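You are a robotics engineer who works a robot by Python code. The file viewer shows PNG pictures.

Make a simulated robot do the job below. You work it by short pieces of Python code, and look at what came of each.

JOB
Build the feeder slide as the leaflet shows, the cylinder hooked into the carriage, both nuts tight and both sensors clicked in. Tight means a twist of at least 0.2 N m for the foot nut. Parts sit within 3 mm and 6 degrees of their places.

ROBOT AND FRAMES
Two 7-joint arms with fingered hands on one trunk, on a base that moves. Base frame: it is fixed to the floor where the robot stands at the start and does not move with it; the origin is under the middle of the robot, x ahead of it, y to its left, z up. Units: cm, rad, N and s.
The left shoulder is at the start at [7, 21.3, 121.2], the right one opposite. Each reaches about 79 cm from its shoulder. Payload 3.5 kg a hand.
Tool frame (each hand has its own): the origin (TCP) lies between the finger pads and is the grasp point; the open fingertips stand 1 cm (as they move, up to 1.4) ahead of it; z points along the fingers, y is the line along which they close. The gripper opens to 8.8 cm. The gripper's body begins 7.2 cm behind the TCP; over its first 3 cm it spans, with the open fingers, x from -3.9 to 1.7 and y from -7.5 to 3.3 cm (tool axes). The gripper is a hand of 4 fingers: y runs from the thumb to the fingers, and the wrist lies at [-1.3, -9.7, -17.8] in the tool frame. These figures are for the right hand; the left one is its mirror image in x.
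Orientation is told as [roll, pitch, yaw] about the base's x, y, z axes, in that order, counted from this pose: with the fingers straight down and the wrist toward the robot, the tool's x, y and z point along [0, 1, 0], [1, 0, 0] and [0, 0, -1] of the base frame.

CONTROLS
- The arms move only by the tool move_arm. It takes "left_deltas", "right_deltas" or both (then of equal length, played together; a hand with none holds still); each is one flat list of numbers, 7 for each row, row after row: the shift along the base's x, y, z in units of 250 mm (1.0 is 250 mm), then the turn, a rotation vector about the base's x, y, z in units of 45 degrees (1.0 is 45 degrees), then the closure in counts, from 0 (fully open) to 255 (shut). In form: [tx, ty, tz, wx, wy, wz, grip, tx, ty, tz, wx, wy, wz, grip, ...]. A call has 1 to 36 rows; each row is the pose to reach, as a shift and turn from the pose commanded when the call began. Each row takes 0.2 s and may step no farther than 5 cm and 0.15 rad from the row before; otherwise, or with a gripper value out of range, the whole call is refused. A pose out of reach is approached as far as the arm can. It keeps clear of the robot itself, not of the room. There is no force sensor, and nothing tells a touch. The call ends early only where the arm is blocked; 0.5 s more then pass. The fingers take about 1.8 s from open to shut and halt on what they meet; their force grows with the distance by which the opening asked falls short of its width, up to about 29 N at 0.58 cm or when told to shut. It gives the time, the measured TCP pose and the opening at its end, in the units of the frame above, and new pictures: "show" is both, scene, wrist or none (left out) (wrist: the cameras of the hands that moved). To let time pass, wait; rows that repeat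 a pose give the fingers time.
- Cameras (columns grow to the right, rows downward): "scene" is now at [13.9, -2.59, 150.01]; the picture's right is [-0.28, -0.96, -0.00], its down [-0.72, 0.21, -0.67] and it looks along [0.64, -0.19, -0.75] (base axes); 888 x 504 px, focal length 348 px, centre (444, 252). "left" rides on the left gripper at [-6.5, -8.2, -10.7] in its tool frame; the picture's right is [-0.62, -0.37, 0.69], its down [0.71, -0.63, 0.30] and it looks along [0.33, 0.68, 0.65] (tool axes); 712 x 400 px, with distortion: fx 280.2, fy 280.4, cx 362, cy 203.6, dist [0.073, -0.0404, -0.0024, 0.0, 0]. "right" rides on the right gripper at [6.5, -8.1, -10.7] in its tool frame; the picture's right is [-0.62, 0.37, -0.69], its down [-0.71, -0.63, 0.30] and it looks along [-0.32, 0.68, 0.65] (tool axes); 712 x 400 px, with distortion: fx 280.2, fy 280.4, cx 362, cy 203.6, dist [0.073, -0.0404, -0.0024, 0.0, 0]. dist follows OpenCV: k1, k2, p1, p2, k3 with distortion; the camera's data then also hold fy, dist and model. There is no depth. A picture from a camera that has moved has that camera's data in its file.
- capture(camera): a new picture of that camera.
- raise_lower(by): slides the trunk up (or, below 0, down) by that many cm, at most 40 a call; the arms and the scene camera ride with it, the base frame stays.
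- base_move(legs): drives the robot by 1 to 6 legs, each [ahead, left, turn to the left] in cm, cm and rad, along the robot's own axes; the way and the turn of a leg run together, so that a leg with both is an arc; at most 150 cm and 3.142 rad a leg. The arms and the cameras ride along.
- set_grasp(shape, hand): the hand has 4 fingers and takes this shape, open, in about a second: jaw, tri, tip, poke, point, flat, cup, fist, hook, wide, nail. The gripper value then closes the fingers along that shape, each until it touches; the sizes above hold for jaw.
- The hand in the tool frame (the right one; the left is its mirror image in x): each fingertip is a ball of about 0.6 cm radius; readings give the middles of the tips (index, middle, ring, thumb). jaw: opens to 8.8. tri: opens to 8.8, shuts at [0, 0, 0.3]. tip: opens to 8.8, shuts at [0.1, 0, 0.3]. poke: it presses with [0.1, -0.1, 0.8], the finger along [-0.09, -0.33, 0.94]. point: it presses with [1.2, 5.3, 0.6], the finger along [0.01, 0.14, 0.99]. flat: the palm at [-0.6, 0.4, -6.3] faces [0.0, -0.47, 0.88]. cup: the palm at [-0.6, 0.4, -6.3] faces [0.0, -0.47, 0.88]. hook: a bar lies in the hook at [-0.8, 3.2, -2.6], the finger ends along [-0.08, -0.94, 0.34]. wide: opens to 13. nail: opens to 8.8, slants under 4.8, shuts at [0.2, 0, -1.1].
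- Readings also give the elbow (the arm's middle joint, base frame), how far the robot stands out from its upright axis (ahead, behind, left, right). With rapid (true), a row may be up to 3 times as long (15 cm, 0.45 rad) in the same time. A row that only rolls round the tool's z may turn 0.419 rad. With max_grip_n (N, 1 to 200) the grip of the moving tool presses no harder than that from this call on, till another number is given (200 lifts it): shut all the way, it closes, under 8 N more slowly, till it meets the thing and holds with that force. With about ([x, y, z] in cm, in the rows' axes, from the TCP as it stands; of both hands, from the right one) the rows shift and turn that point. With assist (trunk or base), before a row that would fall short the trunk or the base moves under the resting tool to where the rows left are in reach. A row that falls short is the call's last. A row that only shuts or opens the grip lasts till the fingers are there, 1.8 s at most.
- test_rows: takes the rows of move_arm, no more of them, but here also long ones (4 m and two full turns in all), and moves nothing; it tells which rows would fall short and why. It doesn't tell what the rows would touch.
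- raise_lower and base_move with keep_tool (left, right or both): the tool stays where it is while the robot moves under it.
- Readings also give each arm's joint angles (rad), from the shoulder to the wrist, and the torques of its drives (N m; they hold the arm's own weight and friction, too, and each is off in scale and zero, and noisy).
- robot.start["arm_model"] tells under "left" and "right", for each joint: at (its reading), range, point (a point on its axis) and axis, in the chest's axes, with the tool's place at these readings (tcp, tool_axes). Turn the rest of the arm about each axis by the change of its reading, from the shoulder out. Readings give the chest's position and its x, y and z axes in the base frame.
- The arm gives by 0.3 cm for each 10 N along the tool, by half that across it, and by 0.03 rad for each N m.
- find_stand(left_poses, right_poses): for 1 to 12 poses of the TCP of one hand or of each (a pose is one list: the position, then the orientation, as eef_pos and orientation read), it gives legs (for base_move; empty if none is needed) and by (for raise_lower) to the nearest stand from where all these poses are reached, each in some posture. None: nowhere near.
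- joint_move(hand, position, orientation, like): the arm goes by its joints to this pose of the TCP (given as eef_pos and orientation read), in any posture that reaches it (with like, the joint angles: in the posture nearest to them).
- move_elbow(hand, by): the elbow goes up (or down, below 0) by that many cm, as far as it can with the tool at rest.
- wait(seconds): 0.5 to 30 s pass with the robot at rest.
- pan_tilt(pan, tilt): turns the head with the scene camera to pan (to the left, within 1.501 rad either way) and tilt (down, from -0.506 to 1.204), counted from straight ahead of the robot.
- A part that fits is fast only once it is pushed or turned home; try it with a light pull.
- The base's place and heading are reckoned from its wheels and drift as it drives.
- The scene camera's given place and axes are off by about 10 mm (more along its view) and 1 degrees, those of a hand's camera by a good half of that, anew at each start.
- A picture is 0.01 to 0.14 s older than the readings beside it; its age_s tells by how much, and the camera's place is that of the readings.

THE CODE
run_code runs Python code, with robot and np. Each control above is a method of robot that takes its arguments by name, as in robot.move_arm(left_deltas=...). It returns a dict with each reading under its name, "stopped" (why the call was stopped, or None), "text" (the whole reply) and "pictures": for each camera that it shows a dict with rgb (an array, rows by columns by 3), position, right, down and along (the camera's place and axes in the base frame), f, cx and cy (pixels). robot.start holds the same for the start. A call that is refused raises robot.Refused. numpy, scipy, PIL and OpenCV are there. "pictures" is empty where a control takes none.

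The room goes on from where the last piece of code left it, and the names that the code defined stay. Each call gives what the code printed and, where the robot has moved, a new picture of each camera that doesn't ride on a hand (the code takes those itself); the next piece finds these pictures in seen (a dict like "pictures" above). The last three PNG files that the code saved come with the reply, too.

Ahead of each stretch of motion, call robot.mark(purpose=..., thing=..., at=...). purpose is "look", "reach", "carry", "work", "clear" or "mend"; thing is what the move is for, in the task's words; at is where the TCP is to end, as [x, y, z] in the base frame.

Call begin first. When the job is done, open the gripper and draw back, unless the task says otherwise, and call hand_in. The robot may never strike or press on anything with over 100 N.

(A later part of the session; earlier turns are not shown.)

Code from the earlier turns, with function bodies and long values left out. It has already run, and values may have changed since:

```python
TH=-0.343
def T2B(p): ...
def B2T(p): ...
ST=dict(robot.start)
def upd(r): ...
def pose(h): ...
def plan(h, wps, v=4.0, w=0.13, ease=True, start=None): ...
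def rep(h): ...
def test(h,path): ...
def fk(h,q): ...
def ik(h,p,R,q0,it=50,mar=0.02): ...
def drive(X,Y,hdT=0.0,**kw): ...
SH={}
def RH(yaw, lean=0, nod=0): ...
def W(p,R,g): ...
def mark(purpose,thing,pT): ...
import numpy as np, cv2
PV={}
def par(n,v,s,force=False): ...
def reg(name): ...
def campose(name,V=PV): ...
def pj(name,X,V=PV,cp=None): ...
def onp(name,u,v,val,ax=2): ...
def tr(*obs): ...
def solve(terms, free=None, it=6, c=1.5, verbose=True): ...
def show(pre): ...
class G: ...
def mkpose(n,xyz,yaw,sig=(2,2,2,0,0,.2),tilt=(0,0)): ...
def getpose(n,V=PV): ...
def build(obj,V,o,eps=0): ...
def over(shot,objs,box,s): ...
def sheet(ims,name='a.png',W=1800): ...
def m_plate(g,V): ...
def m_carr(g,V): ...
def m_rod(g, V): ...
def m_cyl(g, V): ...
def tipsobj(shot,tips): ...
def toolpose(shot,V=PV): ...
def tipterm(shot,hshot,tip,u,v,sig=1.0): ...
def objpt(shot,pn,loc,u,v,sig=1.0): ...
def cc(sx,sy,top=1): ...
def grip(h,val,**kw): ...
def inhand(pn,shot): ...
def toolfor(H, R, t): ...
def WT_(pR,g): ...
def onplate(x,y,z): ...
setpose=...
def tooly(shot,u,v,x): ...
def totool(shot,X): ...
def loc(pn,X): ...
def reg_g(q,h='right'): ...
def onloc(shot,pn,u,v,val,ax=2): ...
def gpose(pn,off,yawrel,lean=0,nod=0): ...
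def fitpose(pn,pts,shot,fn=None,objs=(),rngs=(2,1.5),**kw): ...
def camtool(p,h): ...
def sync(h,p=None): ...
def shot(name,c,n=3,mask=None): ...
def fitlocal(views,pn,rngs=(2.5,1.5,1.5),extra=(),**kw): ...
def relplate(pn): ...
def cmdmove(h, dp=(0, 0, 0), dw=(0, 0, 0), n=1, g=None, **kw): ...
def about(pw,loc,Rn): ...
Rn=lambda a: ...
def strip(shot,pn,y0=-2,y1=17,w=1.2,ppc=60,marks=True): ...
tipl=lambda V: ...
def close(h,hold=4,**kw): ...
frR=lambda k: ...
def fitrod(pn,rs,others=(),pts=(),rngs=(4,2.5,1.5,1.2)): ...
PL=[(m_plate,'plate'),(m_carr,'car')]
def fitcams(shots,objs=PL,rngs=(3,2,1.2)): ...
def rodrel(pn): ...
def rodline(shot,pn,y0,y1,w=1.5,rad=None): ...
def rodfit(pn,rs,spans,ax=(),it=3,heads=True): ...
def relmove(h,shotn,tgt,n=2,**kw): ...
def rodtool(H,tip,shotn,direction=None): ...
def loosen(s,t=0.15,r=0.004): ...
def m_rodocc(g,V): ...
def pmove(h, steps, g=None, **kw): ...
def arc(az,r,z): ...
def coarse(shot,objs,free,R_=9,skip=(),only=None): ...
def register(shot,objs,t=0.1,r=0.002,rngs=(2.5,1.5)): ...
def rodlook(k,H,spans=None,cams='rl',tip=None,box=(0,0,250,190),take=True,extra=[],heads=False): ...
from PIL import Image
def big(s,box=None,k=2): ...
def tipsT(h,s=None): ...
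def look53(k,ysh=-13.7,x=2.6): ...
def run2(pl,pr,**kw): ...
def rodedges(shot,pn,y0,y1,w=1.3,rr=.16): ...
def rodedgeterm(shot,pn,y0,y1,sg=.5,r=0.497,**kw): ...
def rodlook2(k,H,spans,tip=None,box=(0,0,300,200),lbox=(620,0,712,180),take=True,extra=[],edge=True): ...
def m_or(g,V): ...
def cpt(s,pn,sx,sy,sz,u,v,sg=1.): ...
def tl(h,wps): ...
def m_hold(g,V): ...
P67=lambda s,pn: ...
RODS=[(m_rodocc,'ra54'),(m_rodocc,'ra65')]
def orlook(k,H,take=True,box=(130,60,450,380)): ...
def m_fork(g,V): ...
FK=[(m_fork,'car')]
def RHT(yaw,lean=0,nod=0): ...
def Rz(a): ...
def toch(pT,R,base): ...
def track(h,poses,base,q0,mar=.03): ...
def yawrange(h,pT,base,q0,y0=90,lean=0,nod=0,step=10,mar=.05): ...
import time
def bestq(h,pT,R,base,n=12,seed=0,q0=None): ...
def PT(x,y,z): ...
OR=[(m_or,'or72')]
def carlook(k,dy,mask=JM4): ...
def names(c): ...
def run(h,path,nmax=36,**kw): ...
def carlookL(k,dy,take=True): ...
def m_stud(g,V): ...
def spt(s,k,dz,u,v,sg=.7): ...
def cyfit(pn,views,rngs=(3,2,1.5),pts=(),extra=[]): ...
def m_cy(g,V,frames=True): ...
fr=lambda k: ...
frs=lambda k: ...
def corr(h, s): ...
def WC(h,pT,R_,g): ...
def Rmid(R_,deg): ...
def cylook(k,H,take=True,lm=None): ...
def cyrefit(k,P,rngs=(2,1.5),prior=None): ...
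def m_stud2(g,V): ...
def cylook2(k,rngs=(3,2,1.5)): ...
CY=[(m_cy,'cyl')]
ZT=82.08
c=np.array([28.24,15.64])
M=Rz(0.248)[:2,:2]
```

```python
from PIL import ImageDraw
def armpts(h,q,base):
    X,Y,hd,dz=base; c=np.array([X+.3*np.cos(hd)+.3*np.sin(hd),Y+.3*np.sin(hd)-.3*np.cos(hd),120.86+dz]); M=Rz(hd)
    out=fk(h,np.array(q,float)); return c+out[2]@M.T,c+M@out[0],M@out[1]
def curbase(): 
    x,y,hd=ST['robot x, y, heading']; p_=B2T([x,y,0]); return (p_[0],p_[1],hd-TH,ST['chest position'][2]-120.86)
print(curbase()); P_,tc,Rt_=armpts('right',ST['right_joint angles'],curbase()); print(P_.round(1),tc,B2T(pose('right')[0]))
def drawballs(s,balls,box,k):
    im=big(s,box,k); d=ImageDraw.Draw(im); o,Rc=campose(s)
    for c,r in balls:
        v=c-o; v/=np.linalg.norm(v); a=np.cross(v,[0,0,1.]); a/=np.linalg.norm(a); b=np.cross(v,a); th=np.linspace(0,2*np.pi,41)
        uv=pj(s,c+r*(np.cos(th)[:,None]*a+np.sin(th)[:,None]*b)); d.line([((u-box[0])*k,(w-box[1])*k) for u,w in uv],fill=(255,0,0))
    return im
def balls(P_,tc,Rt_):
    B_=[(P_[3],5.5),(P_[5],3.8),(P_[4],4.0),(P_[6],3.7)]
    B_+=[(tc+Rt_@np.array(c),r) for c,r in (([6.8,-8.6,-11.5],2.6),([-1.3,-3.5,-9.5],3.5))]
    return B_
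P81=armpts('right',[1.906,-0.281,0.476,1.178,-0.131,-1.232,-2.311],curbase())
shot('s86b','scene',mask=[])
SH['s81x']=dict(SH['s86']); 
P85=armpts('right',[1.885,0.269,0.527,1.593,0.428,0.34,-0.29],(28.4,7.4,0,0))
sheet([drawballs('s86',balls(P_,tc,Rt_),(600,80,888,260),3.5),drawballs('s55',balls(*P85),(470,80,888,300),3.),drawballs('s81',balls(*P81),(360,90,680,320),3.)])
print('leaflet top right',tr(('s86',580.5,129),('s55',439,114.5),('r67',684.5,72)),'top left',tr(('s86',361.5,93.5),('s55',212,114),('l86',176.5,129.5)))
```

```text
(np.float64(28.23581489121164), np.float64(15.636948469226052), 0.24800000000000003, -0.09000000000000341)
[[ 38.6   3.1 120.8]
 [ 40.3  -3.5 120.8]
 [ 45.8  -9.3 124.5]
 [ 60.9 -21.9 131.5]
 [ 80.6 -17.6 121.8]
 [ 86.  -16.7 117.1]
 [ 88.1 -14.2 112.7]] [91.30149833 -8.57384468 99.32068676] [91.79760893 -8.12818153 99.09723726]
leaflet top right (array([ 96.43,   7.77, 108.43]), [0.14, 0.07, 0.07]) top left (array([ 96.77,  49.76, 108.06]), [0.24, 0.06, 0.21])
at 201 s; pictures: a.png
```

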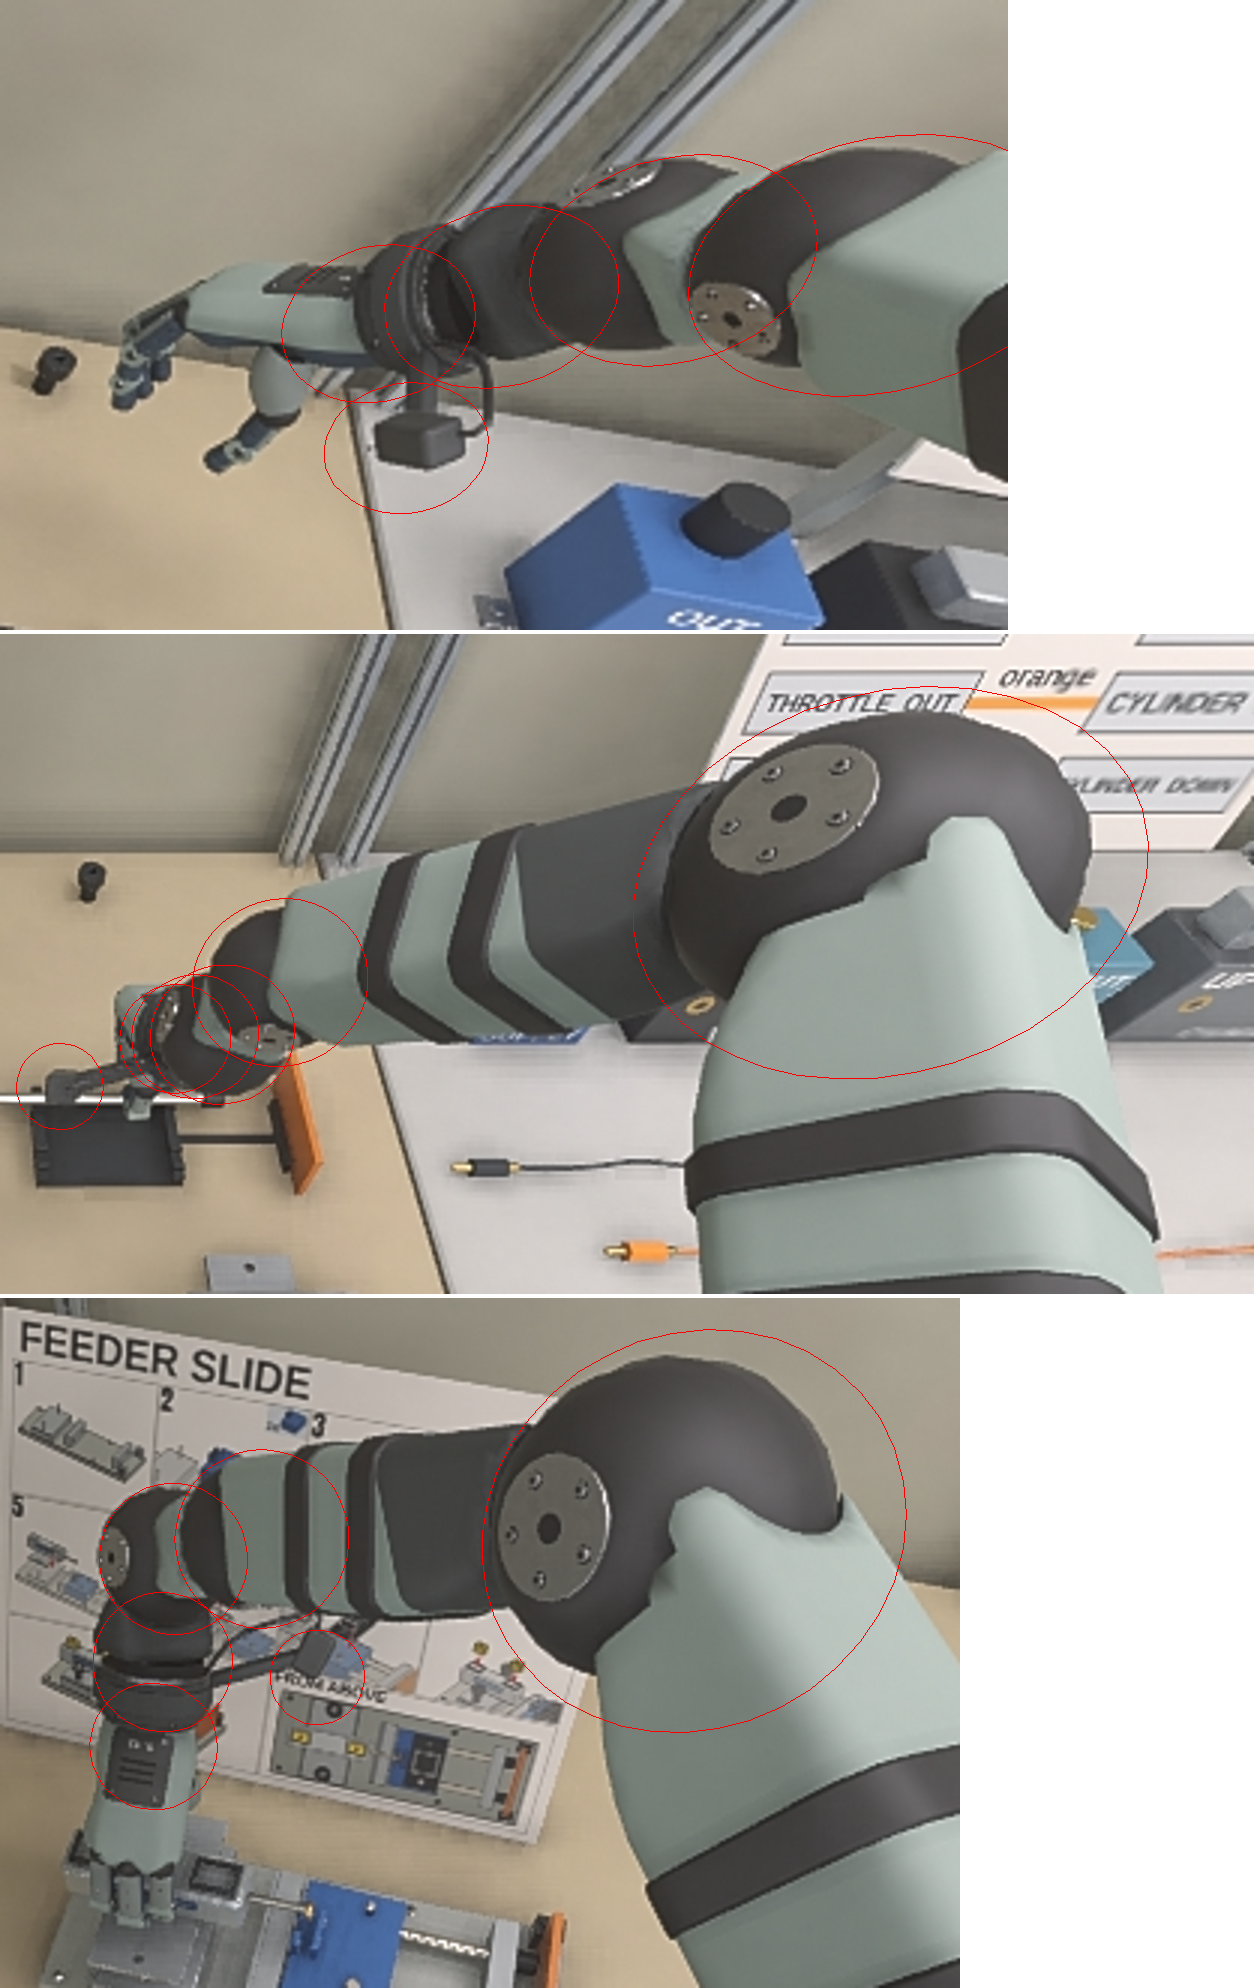

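```python
WALL=115.6
def spheres(h,q,base):
    P_,tc,R_=armpts(h,q,base); S=[]; m=1 if h=='right' else -1
    def cap(a,b,r0,r1,n,lab): S.extend([(*(a+(b-a)*s),r0+(r1-r0)*s,lab) for s in np.linspace(0,1,n)])
    cap(P_[1],P_[3],5.5,4.8,8,0); cap(P_[3],P_[4],4.6,3.8,12,1); cap(P_[4],P_[5],3.7,3.6,4,2); cap(P_[5],P_[6],3.6,3.4,3,3)
    L_=lambda c:tc+R_@np.array([m*c[0],c[1],c[2]])
    cap(P_[6],L_([-1.2,-3.5,-9.5]),3.4,3.2,3,4); cap(L_([-1.1,-2,-8]),L_([-1,2.5,-4.5]),2.9,2.6,3,5)
    cap(L_([6.9,-8.7,-11.6]),L_([2,-7,-13]),1.9,1.2,3,6)
    for c in ([.5,4.3,-1.5],[-.9,4.3,-1.5],[-2.3,4.3,-1.5],[0,-4,-1.5],[0,-3.5,-4.5]): S.append((*L_(c),1.0 if c[2]>-4 else 1.7,7))
    return np.array(S)
_a=np.array([81.4,82.3]); _b=np.array([96.7,108.3])
def seg2(P2,a,b):
    d=b-a; s=np.clip((P2-a)@d/(d@d),0,1); return np.linalg.norm(P2-a-s[:,None]*d,axis=1)
def clear(h,q,base,detail=False):
    S=spheres(h,q,base); P2=S[:,[0,2]]; y=S[:,1]
    dpan=np.hypot(seg2(P2,_a,_b),np.maximum(0,np.maximum(7.7-y,y-49.8)))-.25
    dwed=np.hypot(seg2(P2,np.array([99.9,82.3]),np.array([94.6,104.5])),np.maximum(0,np.maximum(16-y,y-41.6)))
    inside=(y>16)&(y<41.6)&(P2[:,0]<99.9-(P2[:,1]-82.3)*.24)&(P2[:,0]>81.4+(P2[:,1]-82.3)*.588); dwed[inside]*=-1
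    D=np.stack([dpan,dwed,WALL-S[:,0],64-y],1)-S[:,3:4]; i,j=np.unravel_index(D.argmin(),D.shape)
    if detail: return {n:(round(D[:,k].min(),1),int(S[D[:,k].argmin(),4])) for k,n in enumerate(('panel','wedge','wall','lwall'))}
    return D[:,:2].min(),D[:,2].min()
def family(h,pT,R_,base,n=10,seed=0,mar=.05):
    p_,Rc=toch(pT,R_,base); rs=np.random.RandomState(seed); out=[]
    for k in range(n):
        qq=np.array([rs.uniform(1.2,2.9),rs.uniform(.3,1.8),rs.uniform(-1.,1.5),rs.uniform(.6,1.8),rs.uniform(-1,1),rs.uniform(-1.2,0),rs.uniform(-2.5,0)])
        q,e=ik(h,p_,Rc,qq,it=40,mar=mar)
        if e<.05: out.append(q)
    return out
t0=time.time()
for base in [(44,8,1.05,0),(44,8,1.05,6),(46,8,1.05,6),(46,14,1.05,6),(46,20,1.05,6),(47,14,.8,6),(47,20,.8,6),(43,8,1.4,6),(46,2,1.05,6)]:
    o=[]
    for pT in ([107.7,31,84.7],[108.4,37,83.6],[108.4,46,83.6]):
        F=family('right',pT,RHT(90),base,8); c=[clear('right',q,base)[0] for q in F]
        o.append((round(max(c),1),round(armpts('right',F[int(np.argmax(c))],base)[0][3][2])) if F else None)
    print(base,o)
print(time.time()-t0)
```

```text
(44, 8, 1.05, 0) [(np.float64(2.3), 122), (np.float64(2.0), 121), (np.float64(-2.1), 115)]
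(44, 8, 1.05, 6) [(np.float64(2.3), 125), (np.float64(1.6), 121), None]
(46, 8, 1.05, 6) [(np.float64(2.3), 126), (np.float64(2.8), 123), (np.float64(-2.3), 115)]
(46, 14, 1.05, 6) [(np.float64(2.3), 126), (np.float64(2.8), 124), (np.float64(2.3), 121)]
(46, 20, 1.05, 6) [(np.float64(2.3), 127), (np.float64(2.8), 125), (np.float64(2.8), 124)]
(47, 14, 0.8, 6) [(np.float64(2.3), 124), (np.float64(2.8), 122), None]
(47, 20, 0.8, 6) [(np.float64(2.3), 126), (np.float64(2.8), 123), (np.float64(1.8), 121)]
(43, 8, 1.4, 6) [(np.float64(2.3), 124), (np.float64(2.7), 123), (np.float64(0.4), 119)]
(46, 2, 1.05, 6) [(np.float64(2.3), 124), (np.float64(0.9), 119), None]
1.772507667541504
at 201 s; pictures: none, as the robot has not moved
```

```python
def torso(h,q,base):
    S=spheres(h,q,base); S=S[S[:,4]>=2]; X,Y,hd,dz=base; M=Rz(hd); L_=(S[:,:3]-[X,Y,0])@M
    c=np.array([1,0,110+dz]); hs=np.array([13,15,22.]); rr=7
    d=np.abs(L_-c)-(hs-rr); return (np.linalg.norm(np.maximum(d,0),axis=1)+np.minimum(d.max(1),0)-rr-S[:,3]).min()
def yr2(h,pT,base,y0,step=10,mar=.05):
    qs=[[1.9,.35,.75,1.85,.17,-.36,-1.7],[2.2,1.,.2,2.2,.2,.2,-1.3]] if h=='right' else [[2.14,.28,-.13,1.99,-.6,-.28,-1.74],[2.,0,-.5,1.8,-.5,0,-1]]
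    bestr=None
    for qq in qs:
        q,e=track(h,[(pT,RHT(y0))]*3,base,qq,mar)[-1]
        if e>.1: continue
        best=q; res=[]
        for sg in (-1,1):
            q=best; y=y0
            while abs(y-y0)<300:
                q2,e=track(h,[(pT,RHT(y+sg*step))],base,q,mar)[0]
                if e>.1 or np.abs(q2-q).max()>.8 or torso(h,q2,base)<1: break
                q=q2; y+=sg*step
            res.append(y)
        if bestr is None or res[1]-res[0]>bestr[1]-bestr[0]: bestr=res
    return bestr
t0=time.time()
for base in [(45,11,1.05,0),(45,11,1.05,6),(45,6,1.05,0),(45,6,1.05,6),(40,2,1.05,0),(43,8,1.4,0),(43,3,1.4,0),(43,3,1.4,6),(46,10,.8,3),(38,8,.7,0)]:
    o=[]
    for pT in ([107.7,31,84.7],[108.4,37,83.6]):
        F=family('right',pT,RHT(90),base,6); c=[clear('right',q,base)[0] for q in F]
        o.append(float(round(max(c),1)) if F else None)
    o.append(len(family('right',[110.1,-8.1,84.7],RHT(80),base,4)))
    print(base,o,'R',[yr2('right',p_,base,130) for p_ in ([63.2,31.4,88.8],[72.7,31.5,88.8])],'L',[yr2('left',p_,base,-20) for p_ in ([63.2,31.4,88.8],[72.7,31.5,88.8])])
print(time.time()-t0)
```

```text
(45, 11, 1.05, 0) [2.3, 2.8, 3] R [None, [120, 250]] L [[-130, -10], [-100, 30]]
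(45, 11, 1.05, 6) [2.3, 2.8, 3] R [[120, 250], [80, 250]] L [[-130, -10], [-100, 40]]
(45, 6, 1.05, 0) [2.3, 2.2, 3] R [[70, 250], [-130, 250]] L [[-130, 50], [-100, 50]]
(45, 6, 1.05, 6) [2.3, 1.8, 4] R [[70, 250], [-140, 250]] L [[-120, 50], [-100, 50]]
(40, 2, 1.05, 0) [-0.1, None, 4] R [[-10, 250], [-150, 250]] L [[-120, 60], [-80, 50]]
(43, 8, 1.4, 0) [2.3, 2.7, 3] R [None, [130, 250]] L [[-80, 40], [-40, 50]]
(43, 3, 1.4, 0) [2.3, 2.0, 3] R [None, [110, 260]] L [[-80, 50], [-40, 60]]
(43, 3, 1.4, 6) [2.3, 1.8, 3] R [[50, 270], [70, 260]] L [[-70, 60], [-30, 70]]
(46, 10, 0.8, 3) [2.3, 1.0, 4] R [[100, 240], [30, 240]] L [[-150, -10], [-140, 40]]
(38, 8, 0.7, 0) [None, None, 4] R [[40, 230], [-20, 230]] L [[-150, 50], [-130, 60]]
13.263375043869019
at 201 s; pictures: none, as the robot has not moved
```

```python
import inspect
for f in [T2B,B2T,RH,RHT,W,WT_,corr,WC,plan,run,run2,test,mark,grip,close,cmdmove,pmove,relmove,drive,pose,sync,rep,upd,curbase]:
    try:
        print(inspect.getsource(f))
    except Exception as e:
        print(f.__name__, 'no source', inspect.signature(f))
```

```text
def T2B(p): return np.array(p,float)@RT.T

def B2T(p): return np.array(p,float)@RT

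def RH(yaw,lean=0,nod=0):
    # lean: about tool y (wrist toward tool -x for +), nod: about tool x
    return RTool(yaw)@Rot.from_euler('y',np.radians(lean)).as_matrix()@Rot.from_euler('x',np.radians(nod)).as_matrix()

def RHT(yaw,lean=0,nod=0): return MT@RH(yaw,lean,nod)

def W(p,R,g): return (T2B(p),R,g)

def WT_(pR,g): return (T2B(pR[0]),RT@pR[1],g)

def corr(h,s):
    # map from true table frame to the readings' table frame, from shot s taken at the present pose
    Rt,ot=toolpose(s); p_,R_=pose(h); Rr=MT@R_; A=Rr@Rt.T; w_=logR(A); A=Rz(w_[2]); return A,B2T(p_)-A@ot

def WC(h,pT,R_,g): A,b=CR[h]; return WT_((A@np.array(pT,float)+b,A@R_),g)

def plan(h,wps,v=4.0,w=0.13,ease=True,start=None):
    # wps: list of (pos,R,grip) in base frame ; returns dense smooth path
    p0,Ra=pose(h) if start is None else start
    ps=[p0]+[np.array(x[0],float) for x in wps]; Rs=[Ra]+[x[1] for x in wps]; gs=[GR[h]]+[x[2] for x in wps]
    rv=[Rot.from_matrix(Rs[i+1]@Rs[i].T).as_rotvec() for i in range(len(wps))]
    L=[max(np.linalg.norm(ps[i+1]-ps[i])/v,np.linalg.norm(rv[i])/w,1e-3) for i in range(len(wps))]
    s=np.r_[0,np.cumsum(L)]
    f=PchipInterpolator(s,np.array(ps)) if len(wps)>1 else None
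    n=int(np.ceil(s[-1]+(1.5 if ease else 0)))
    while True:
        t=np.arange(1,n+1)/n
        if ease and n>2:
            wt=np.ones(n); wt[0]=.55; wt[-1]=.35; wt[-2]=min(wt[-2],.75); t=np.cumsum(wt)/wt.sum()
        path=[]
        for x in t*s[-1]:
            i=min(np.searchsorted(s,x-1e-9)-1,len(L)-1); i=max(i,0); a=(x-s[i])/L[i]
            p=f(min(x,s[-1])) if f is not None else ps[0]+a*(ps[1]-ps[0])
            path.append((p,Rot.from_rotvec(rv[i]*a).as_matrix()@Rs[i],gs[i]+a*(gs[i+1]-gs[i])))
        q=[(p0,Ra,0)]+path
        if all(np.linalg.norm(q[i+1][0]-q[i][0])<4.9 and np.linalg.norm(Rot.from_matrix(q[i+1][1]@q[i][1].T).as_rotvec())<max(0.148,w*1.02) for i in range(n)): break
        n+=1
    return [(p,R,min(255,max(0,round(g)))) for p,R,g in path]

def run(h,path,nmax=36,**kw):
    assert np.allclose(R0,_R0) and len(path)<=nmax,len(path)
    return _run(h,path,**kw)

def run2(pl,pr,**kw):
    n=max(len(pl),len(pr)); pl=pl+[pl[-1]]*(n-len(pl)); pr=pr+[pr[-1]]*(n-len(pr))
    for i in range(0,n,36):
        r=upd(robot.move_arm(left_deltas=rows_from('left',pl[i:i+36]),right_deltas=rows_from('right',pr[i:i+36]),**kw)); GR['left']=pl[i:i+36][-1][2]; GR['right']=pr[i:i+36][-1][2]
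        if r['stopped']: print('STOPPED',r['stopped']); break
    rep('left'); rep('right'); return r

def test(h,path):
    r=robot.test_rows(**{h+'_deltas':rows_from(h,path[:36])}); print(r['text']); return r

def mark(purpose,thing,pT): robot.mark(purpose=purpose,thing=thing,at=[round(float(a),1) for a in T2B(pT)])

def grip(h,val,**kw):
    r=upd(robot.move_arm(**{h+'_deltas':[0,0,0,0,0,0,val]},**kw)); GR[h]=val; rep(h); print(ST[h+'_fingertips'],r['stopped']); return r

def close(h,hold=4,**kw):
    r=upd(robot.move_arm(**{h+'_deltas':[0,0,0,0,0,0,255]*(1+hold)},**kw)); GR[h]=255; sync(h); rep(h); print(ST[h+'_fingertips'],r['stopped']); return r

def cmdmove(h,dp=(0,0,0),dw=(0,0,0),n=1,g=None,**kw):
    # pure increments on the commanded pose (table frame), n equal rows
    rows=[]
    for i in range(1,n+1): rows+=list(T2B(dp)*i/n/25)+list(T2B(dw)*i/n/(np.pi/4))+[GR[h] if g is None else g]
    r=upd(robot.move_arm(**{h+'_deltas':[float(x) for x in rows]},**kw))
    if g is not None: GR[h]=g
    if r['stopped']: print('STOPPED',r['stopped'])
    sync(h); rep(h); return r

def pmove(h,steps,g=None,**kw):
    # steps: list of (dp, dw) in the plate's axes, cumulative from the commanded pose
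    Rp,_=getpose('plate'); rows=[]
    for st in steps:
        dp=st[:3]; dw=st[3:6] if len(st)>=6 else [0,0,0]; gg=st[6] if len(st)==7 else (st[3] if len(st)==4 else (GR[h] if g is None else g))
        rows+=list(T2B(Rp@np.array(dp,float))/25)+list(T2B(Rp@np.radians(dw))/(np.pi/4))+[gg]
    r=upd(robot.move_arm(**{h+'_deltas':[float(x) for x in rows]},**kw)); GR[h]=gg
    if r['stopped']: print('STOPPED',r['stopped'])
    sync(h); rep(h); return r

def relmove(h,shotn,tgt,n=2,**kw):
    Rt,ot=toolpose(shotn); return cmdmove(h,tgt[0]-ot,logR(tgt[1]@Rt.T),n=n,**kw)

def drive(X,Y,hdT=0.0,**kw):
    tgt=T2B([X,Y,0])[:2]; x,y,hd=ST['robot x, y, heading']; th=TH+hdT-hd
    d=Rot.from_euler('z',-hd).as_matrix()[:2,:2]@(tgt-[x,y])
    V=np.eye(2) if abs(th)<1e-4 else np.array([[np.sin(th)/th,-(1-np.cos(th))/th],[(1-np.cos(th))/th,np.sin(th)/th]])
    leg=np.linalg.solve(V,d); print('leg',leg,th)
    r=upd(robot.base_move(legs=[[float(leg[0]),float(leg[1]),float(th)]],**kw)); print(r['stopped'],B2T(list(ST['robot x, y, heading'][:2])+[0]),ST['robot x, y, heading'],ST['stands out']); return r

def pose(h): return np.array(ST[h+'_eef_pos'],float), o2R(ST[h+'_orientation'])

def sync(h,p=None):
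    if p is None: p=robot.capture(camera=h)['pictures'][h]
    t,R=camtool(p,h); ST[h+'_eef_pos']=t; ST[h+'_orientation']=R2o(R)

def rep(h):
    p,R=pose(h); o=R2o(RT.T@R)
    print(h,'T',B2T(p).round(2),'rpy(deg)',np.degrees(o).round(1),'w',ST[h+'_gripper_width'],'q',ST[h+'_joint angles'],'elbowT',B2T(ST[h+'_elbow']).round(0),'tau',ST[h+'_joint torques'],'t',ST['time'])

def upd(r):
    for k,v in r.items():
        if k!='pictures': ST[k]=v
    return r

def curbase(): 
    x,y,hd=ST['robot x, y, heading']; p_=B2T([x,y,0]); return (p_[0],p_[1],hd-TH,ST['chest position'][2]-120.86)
at 201 s; pictures: none, as the robot has not moved
```

```python
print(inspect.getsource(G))
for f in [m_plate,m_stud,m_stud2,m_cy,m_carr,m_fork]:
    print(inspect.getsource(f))
print(PL,FK,CY,OR,RODS)
print(list(SH.keys())[-12:])
from PIL import Image
for n in ['s86','l86','r86']:
    im=SH[n]['rgb']; Image.fromarray(im).resize((im.shape[1]*2,im.shape[0]*2),Image.LANCZOS).save(f'v_{n}.png')
```

```text
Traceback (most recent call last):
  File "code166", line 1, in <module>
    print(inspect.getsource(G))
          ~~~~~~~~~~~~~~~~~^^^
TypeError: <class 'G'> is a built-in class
at 201 s; pictures: none, as the robot has not moved
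```

```python
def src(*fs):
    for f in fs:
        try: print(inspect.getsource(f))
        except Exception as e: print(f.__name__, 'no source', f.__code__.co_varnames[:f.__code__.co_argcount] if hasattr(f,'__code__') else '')
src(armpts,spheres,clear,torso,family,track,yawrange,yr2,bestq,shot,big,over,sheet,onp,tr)
```

```text
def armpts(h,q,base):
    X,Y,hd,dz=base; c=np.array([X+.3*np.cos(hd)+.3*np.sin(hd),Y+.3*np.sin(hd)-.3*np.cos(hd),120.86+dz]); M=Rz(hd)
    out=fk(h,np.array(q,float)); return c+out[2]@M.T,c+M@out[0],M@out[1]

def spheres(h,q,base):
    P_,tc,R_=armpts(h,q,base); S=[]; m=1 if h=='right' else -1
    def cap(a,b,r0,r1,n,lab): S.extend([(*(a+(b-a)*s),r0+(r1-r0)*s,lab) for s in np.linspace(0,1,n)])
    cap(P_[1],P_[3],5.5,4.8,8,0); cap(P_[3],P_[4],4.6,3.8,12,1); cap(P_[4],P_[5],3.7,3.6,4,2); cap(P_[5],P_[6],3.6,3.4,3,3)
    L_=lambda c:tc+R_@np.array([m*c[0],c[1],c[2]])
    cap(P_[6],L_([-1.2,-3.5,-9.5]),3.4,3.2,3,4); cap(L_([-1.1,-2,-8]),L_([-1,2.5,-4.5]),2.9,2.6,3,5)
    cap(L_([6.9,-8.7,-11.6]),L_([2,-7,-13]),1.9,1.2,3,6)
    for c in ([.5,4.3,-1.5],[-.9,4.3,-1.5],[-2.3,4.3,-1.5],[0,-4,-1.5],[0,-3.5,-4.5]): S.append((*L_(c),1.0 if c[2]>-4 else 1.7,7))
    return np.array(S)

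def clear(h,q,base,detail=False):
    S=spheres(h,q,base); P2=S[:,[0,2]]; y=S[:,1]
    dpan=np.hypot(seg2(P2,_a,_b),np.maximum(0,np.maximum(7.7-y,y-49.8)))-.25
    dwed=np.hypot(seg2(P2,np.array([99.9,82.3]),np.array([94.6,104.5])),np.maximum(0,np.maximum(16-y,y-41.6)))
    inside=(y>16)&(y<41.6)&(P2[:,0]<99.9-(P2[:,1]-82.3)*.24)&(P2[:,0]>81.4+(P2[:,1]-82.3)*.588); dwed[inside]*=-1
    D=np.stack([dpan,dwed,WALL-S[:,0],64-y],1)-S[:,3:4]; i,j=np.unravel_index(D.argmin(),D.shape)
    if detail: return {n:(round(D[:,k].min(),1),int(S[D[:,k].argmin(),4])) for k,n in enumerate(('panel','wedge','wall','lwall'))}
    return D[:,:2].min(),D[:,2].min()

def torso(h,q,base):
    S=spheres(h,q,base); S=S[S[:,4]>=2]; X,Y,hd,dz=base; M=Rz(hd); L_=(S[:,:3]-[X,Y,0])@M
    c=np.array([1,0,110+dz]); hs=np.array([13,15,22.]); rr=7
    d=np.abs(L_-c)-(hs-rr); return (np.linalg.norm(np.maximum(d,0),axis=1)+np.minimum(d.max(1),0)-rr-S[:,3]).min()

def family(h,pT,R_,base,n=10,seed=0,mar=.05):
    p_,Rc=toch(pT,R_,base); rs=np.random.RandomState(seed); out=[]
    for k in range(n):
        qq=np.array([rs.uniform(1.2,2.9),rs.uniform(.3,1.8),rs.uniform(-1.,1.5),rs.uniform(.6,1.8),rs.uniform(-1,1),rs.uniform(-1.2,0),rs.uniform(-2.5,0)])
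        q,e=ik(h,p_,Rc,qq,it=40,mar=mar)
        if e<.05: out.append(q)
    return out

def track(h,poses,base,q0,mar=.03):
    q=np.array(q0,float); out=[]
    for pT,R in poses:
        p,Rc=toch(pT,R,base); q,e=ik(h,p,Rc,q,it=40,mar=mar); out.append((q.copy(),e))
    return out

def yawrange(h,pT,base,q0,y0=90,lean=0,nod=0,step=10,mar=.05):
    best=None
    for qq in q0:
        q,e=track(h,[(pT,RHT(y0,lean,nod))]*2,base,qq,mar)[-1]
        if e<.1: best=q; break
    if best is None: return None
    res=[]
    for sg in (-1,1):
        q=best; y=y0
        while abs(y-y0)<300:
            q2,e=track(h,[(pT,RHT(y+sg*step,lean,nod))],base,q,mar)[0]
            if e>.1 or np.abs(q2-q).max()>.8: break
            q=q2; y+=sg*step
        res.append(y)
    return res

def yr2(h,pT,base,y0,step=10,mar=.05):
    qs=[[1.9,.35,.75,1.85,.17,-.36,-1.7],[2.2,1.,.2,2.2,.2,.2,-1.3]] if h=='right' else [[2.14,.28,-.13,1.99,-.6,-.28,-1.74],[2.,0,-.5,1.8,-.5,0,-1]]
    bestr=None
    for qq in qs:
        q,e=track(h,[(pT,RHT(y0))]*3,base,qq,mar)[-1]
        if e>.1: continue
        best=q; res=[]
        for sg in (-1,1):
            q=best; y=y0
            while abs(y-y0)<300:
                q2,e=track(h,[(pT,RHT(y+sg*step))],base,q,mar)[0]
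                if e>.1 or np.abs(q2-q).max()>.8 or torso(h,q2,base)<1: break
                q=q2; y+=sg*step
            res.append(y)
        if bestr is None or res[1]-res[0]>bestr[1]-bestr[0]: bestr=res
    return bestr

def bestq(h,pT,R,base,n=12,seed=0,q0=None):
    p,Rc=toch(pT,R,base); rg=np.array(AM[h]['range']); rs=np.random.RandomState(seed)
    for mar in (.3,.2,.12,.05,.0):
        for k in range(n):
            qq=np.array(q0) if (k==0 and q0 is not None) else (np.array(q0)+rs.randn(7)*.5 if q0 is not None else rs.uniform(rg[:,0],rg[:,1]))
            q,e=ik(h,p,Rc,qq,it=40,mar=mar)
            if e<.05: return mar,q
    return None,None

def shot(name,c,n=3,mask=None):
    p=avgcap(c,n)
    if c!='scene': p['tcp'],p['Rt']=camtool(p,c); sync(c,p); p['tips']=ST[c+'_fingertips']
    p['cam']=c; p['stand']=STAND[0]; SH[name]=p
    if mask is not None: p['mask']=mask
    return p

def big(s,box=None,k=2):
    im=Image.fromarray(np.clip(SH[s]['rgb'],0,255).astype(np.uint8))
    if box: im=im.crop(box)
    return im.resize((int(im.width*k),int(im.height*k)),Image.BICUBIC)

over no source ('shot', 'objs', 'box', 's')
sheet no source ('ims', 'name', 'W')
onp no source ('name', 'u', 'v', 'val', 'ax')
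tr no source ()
at 201 s; pictures: none, as the robot has not moved
```

```python
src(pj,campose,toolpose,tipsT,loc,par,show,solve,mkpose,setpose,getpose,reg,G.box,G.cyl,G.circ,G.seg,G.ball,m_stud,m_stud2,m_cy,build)
print([ (o[0].__name__,)+tuple(x if isinstance(x,str) else type(x).__name__ for x in o[1:]) for o in PL+FK+CY+OR+RODS])
from PIL import Image
for n in ['s86','l86','r86']:
    im=SH[n]['rgb']; Image.fromarray(im).resize((im.shape[1]*2,im.shape[0]*2),Image.LANCZOS).save(f'v_{n}.png')
```

```text
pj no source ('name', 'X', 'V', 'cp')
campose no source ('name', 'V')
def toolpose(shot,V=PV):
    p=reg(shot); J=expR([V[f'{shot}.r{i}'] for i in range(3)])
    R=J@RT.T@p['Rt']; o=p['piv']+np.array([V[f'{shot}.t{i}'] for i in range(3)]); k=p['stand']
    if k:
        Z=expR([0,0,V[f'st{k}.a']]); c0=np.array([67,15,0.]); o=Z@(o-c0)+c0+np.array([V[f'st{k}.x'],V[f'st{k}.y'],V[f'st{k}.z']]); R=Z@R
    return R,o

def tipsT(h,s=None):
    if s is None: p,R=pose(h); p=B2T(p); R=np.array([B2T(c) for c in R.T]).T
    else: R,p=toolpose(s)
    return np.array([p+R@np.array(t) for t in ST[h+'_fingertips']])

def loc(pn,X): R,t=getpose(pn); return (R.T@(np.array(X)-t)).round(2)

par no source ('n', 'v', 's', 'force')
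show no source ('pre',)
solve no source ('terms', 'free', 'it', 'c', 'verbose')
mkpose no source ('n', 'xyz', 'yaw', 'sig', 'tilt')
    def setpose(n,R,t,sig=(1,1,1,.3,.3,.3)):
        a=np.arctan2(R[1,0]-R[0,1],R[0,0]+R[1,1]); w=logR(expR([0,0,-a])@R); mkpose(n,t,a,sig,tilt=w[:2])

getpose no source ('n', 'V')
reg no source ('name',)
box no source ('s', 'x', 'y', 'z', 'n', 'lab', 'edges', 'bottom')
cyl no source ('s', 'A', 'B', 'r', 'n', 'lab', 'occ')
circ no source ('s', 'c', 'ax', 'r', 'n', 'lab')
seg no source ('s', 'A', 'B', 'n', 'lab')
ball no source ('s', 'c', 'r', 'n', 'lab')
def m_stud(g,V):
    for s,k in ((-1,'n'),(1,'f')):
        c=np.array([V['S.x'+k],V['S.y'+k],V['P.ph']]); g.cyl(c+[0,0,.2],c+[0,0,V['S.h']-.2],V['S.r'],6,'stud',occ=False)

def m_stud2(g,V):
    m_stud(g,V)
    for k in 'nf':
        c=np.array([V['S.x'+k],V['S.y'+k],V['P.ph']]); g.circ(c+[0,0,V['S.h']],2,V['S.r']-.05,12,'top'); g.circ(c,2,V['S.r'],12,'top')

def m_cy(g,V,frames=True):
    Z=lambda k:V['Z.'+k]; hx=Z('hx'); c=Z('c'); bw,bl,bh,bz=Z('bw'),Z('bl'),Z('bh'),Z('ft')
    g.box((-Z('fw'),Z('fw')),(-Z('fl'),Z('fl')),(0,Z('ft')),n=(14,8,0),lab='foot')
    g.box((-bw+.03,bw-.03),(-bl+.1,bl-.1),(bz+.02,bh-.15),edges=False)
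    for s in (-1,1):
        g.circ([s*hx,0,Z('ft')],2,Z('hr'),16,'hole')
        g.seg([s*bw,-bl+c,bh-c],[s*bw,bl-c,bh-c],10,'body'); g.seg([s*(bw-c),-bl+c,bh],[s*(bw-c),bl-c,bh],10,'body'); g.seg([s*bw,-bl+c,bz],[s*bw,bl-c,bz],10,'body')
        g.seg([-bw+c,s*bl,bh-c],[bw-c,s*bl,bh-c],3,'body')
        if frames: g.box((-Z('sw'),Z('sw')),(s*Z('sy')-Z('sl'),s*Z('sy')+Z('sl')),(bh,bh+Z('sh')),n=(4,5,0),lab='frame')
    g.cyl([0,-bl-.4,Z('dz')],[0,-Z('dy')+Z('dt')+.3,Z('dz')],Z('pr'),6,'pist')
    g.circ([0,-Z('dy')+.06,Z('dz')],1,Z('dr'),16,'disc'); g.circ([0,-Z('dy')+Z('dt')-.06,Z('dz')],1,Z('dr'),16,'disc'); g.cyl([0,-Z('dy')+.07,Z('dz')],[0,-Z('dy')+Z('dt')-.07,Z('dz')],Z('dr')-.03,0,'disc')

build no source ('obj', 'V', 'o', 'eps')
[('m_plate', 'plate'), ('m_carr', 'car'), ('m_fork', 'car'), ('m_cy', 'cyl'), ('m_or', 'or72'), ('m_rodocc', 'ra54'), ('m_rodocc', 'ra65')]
at 201 s; pictures: v_s86.png, v_l86.png, v_r86.png
```

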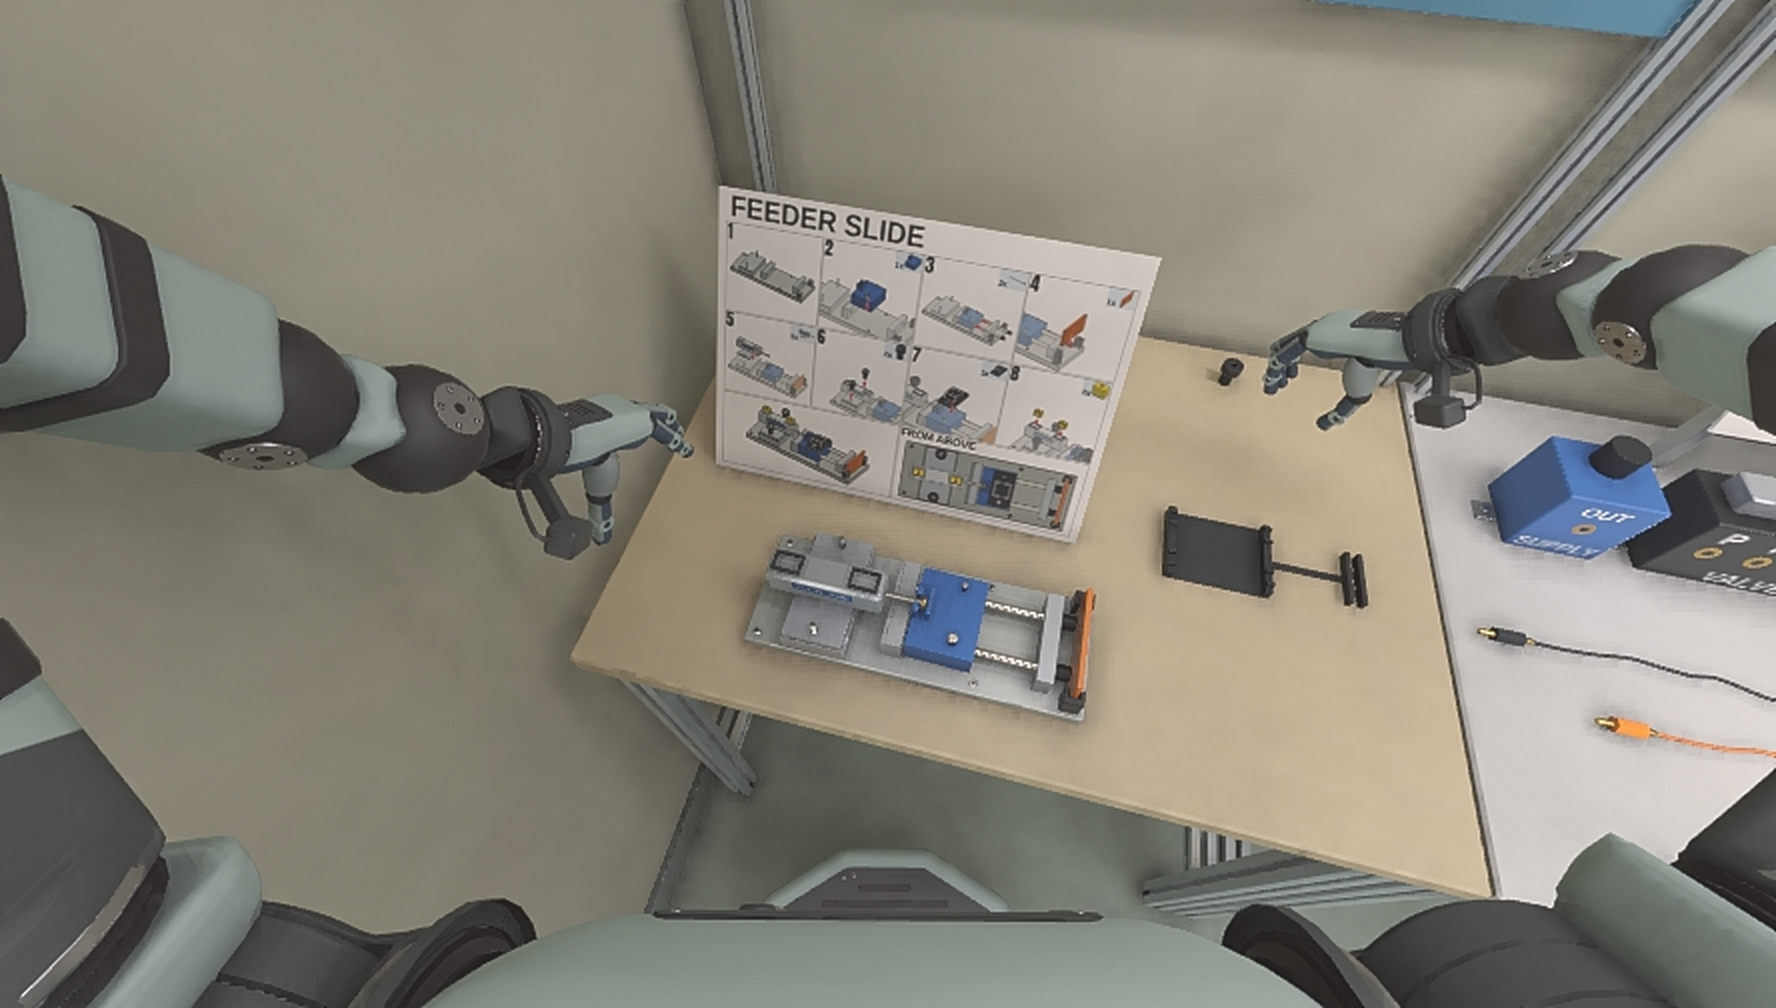

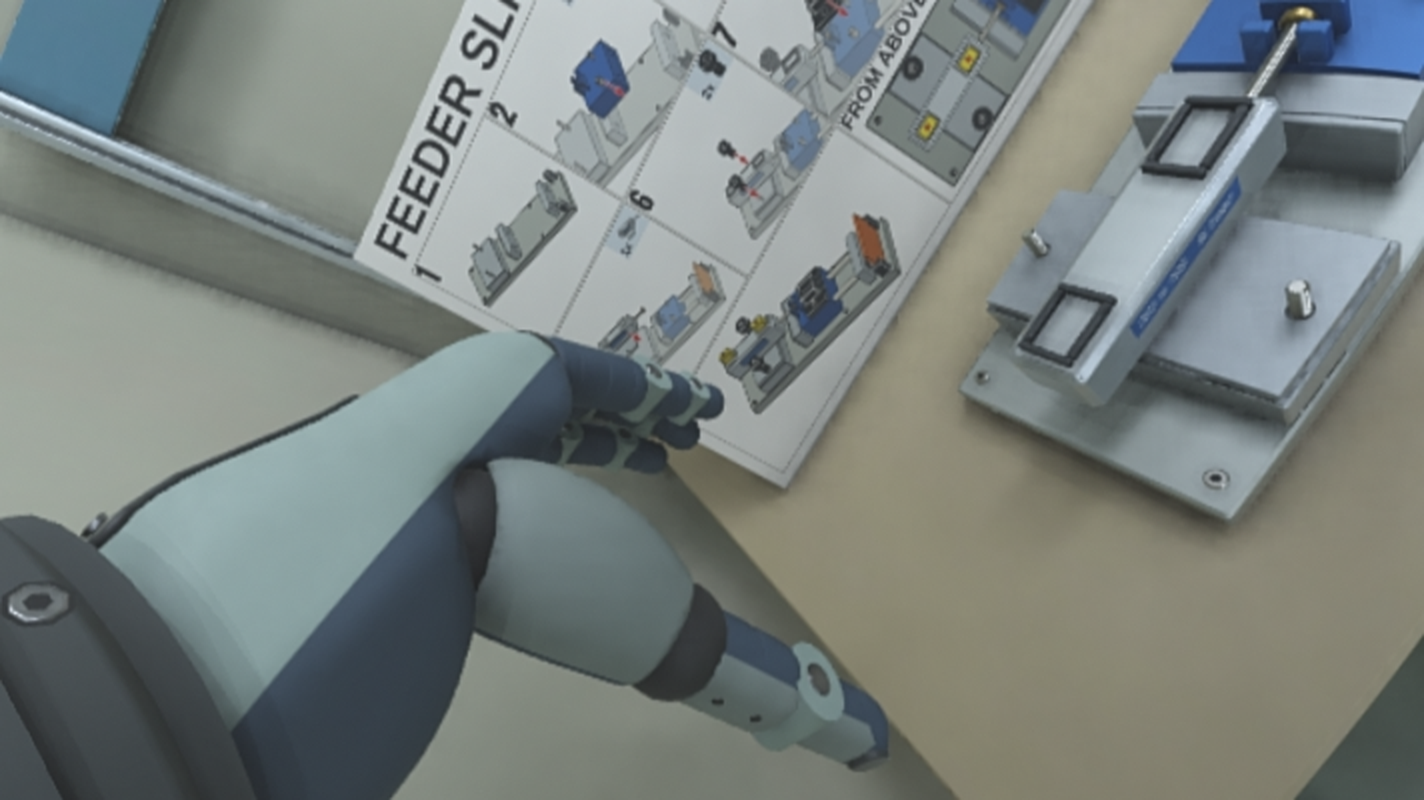

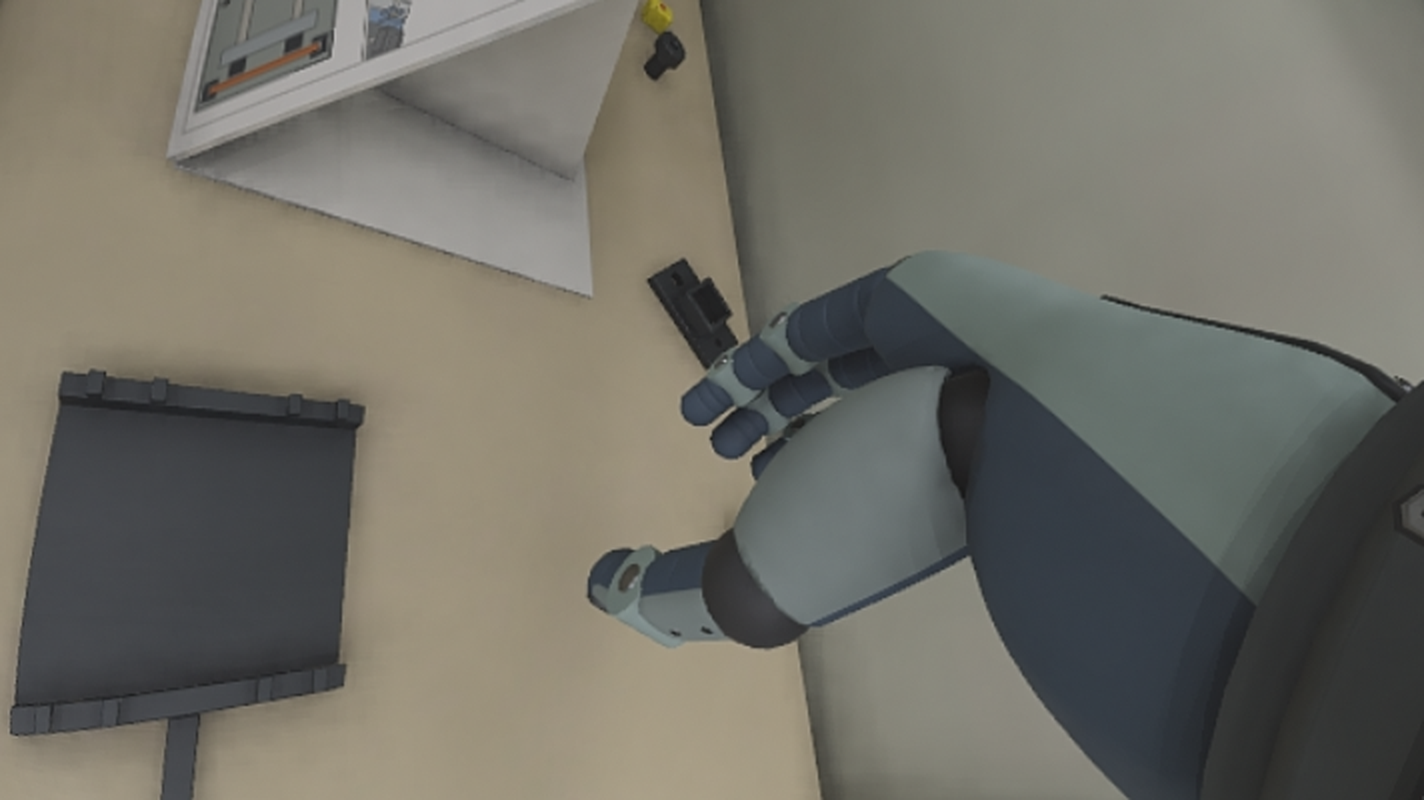

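```python
print(ST['stands out'],ST['chest position'],curbase())
res=[]
for n,p in SH.items():
    if p.get('cam') in ('left','right'):
        try:
            st=p.get('stand',0)
            c=np.array([28.24,15.64,90.]) if st else None
            R_,o_=campose(n)[1],campose(n)[0]
        except Exception as e:
            print(n,e); continue
        res.append(n)
print(len(res))
cp=campose('r86'); print([np.round(x,2) if hasattr(x,'shape') else type(x) for x in cp][:3])
print({k:round(v,3) for k,v in PV.items() if k.startswith('st')})
print([k for k in SH['r86'].keys()])
```

```text
[61.5, 26.5, 33.4, 51.4] [32.51, 5.16, 120.77] (np.float64(28.23581489121164), np.float64(15.636948469226052), 0.24800000000000003, -0.09000000000000341)
154
[array([ 82.42, -10.94, 109.57]), array([[ 0.71,  0.13,  0.69],
       [-0.12, -0.94,  0.3 ],
       [ 0.69, -0.3 , -0.66]])]
{'st1.x': np.float64(-0.09), 'st1.y': np.float64(-0.11), 'st1.z': np.float64(-0.13), 'st1.a': np.float64(-0.003)}
['position', 'right', 'down', 'along', 'f', 'cx', 'cy', 'fy', 'dist', 'model', 'age_s', 'rgb', 'tcp', 'Rt', 'tips', 'cam', 'stand', 'mask', 'oT', 'RT', 'K', 'D', 'name', 'piv']
at 201 s; pictures: none, as the robot has not moved
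```

```python
good=[]
for n in res:
    st=SH[n].get('stand',0); c=np.array([28.24,15.64,90.]) if st else np.array([10,3,90.])
    o_,R_=campose(n); d=R_@(c-o_)
    d2=R_.T@(c-o_)
    uv=pj(n,c)[0]
    al=B2T(SH[n]['along']); dd=(c-o_); cs=al@dd/np.linalg.norm(dd)
    if cs>0.35: good.append((n,round(cs,2),uv.round(0)))
print(good)
```

```text
[('r81', np.float64(0.75), array([396., -52.])), ('r82', np.float64(0.75), array([398., -57.])), ('r83', np.float64(0.74), array([403., -61.])), ('r84', np.float64(0.73), array([410., -69.])), ('r85', np.float64(0.72), array([415., -73.]))]
at 201 s; pictures: none, as the robot has not moved
```

```python
big('r85',None,2.2).save('v1.png'); big('r81',None,2.2).save('v2.png')
print(campose('r85'))
```

```text
(array([75.94704534, 25.65606226, 98.72107972]), array([[-0.38809825,  0.60509224, -0.69515691],
       [ 0.58861194,  0.74314008,  0.31824331],
       [ 0.70916552, -0.28566799, -0.64457588]]))
at 201 s; pictures: v1.png, v2.png
```

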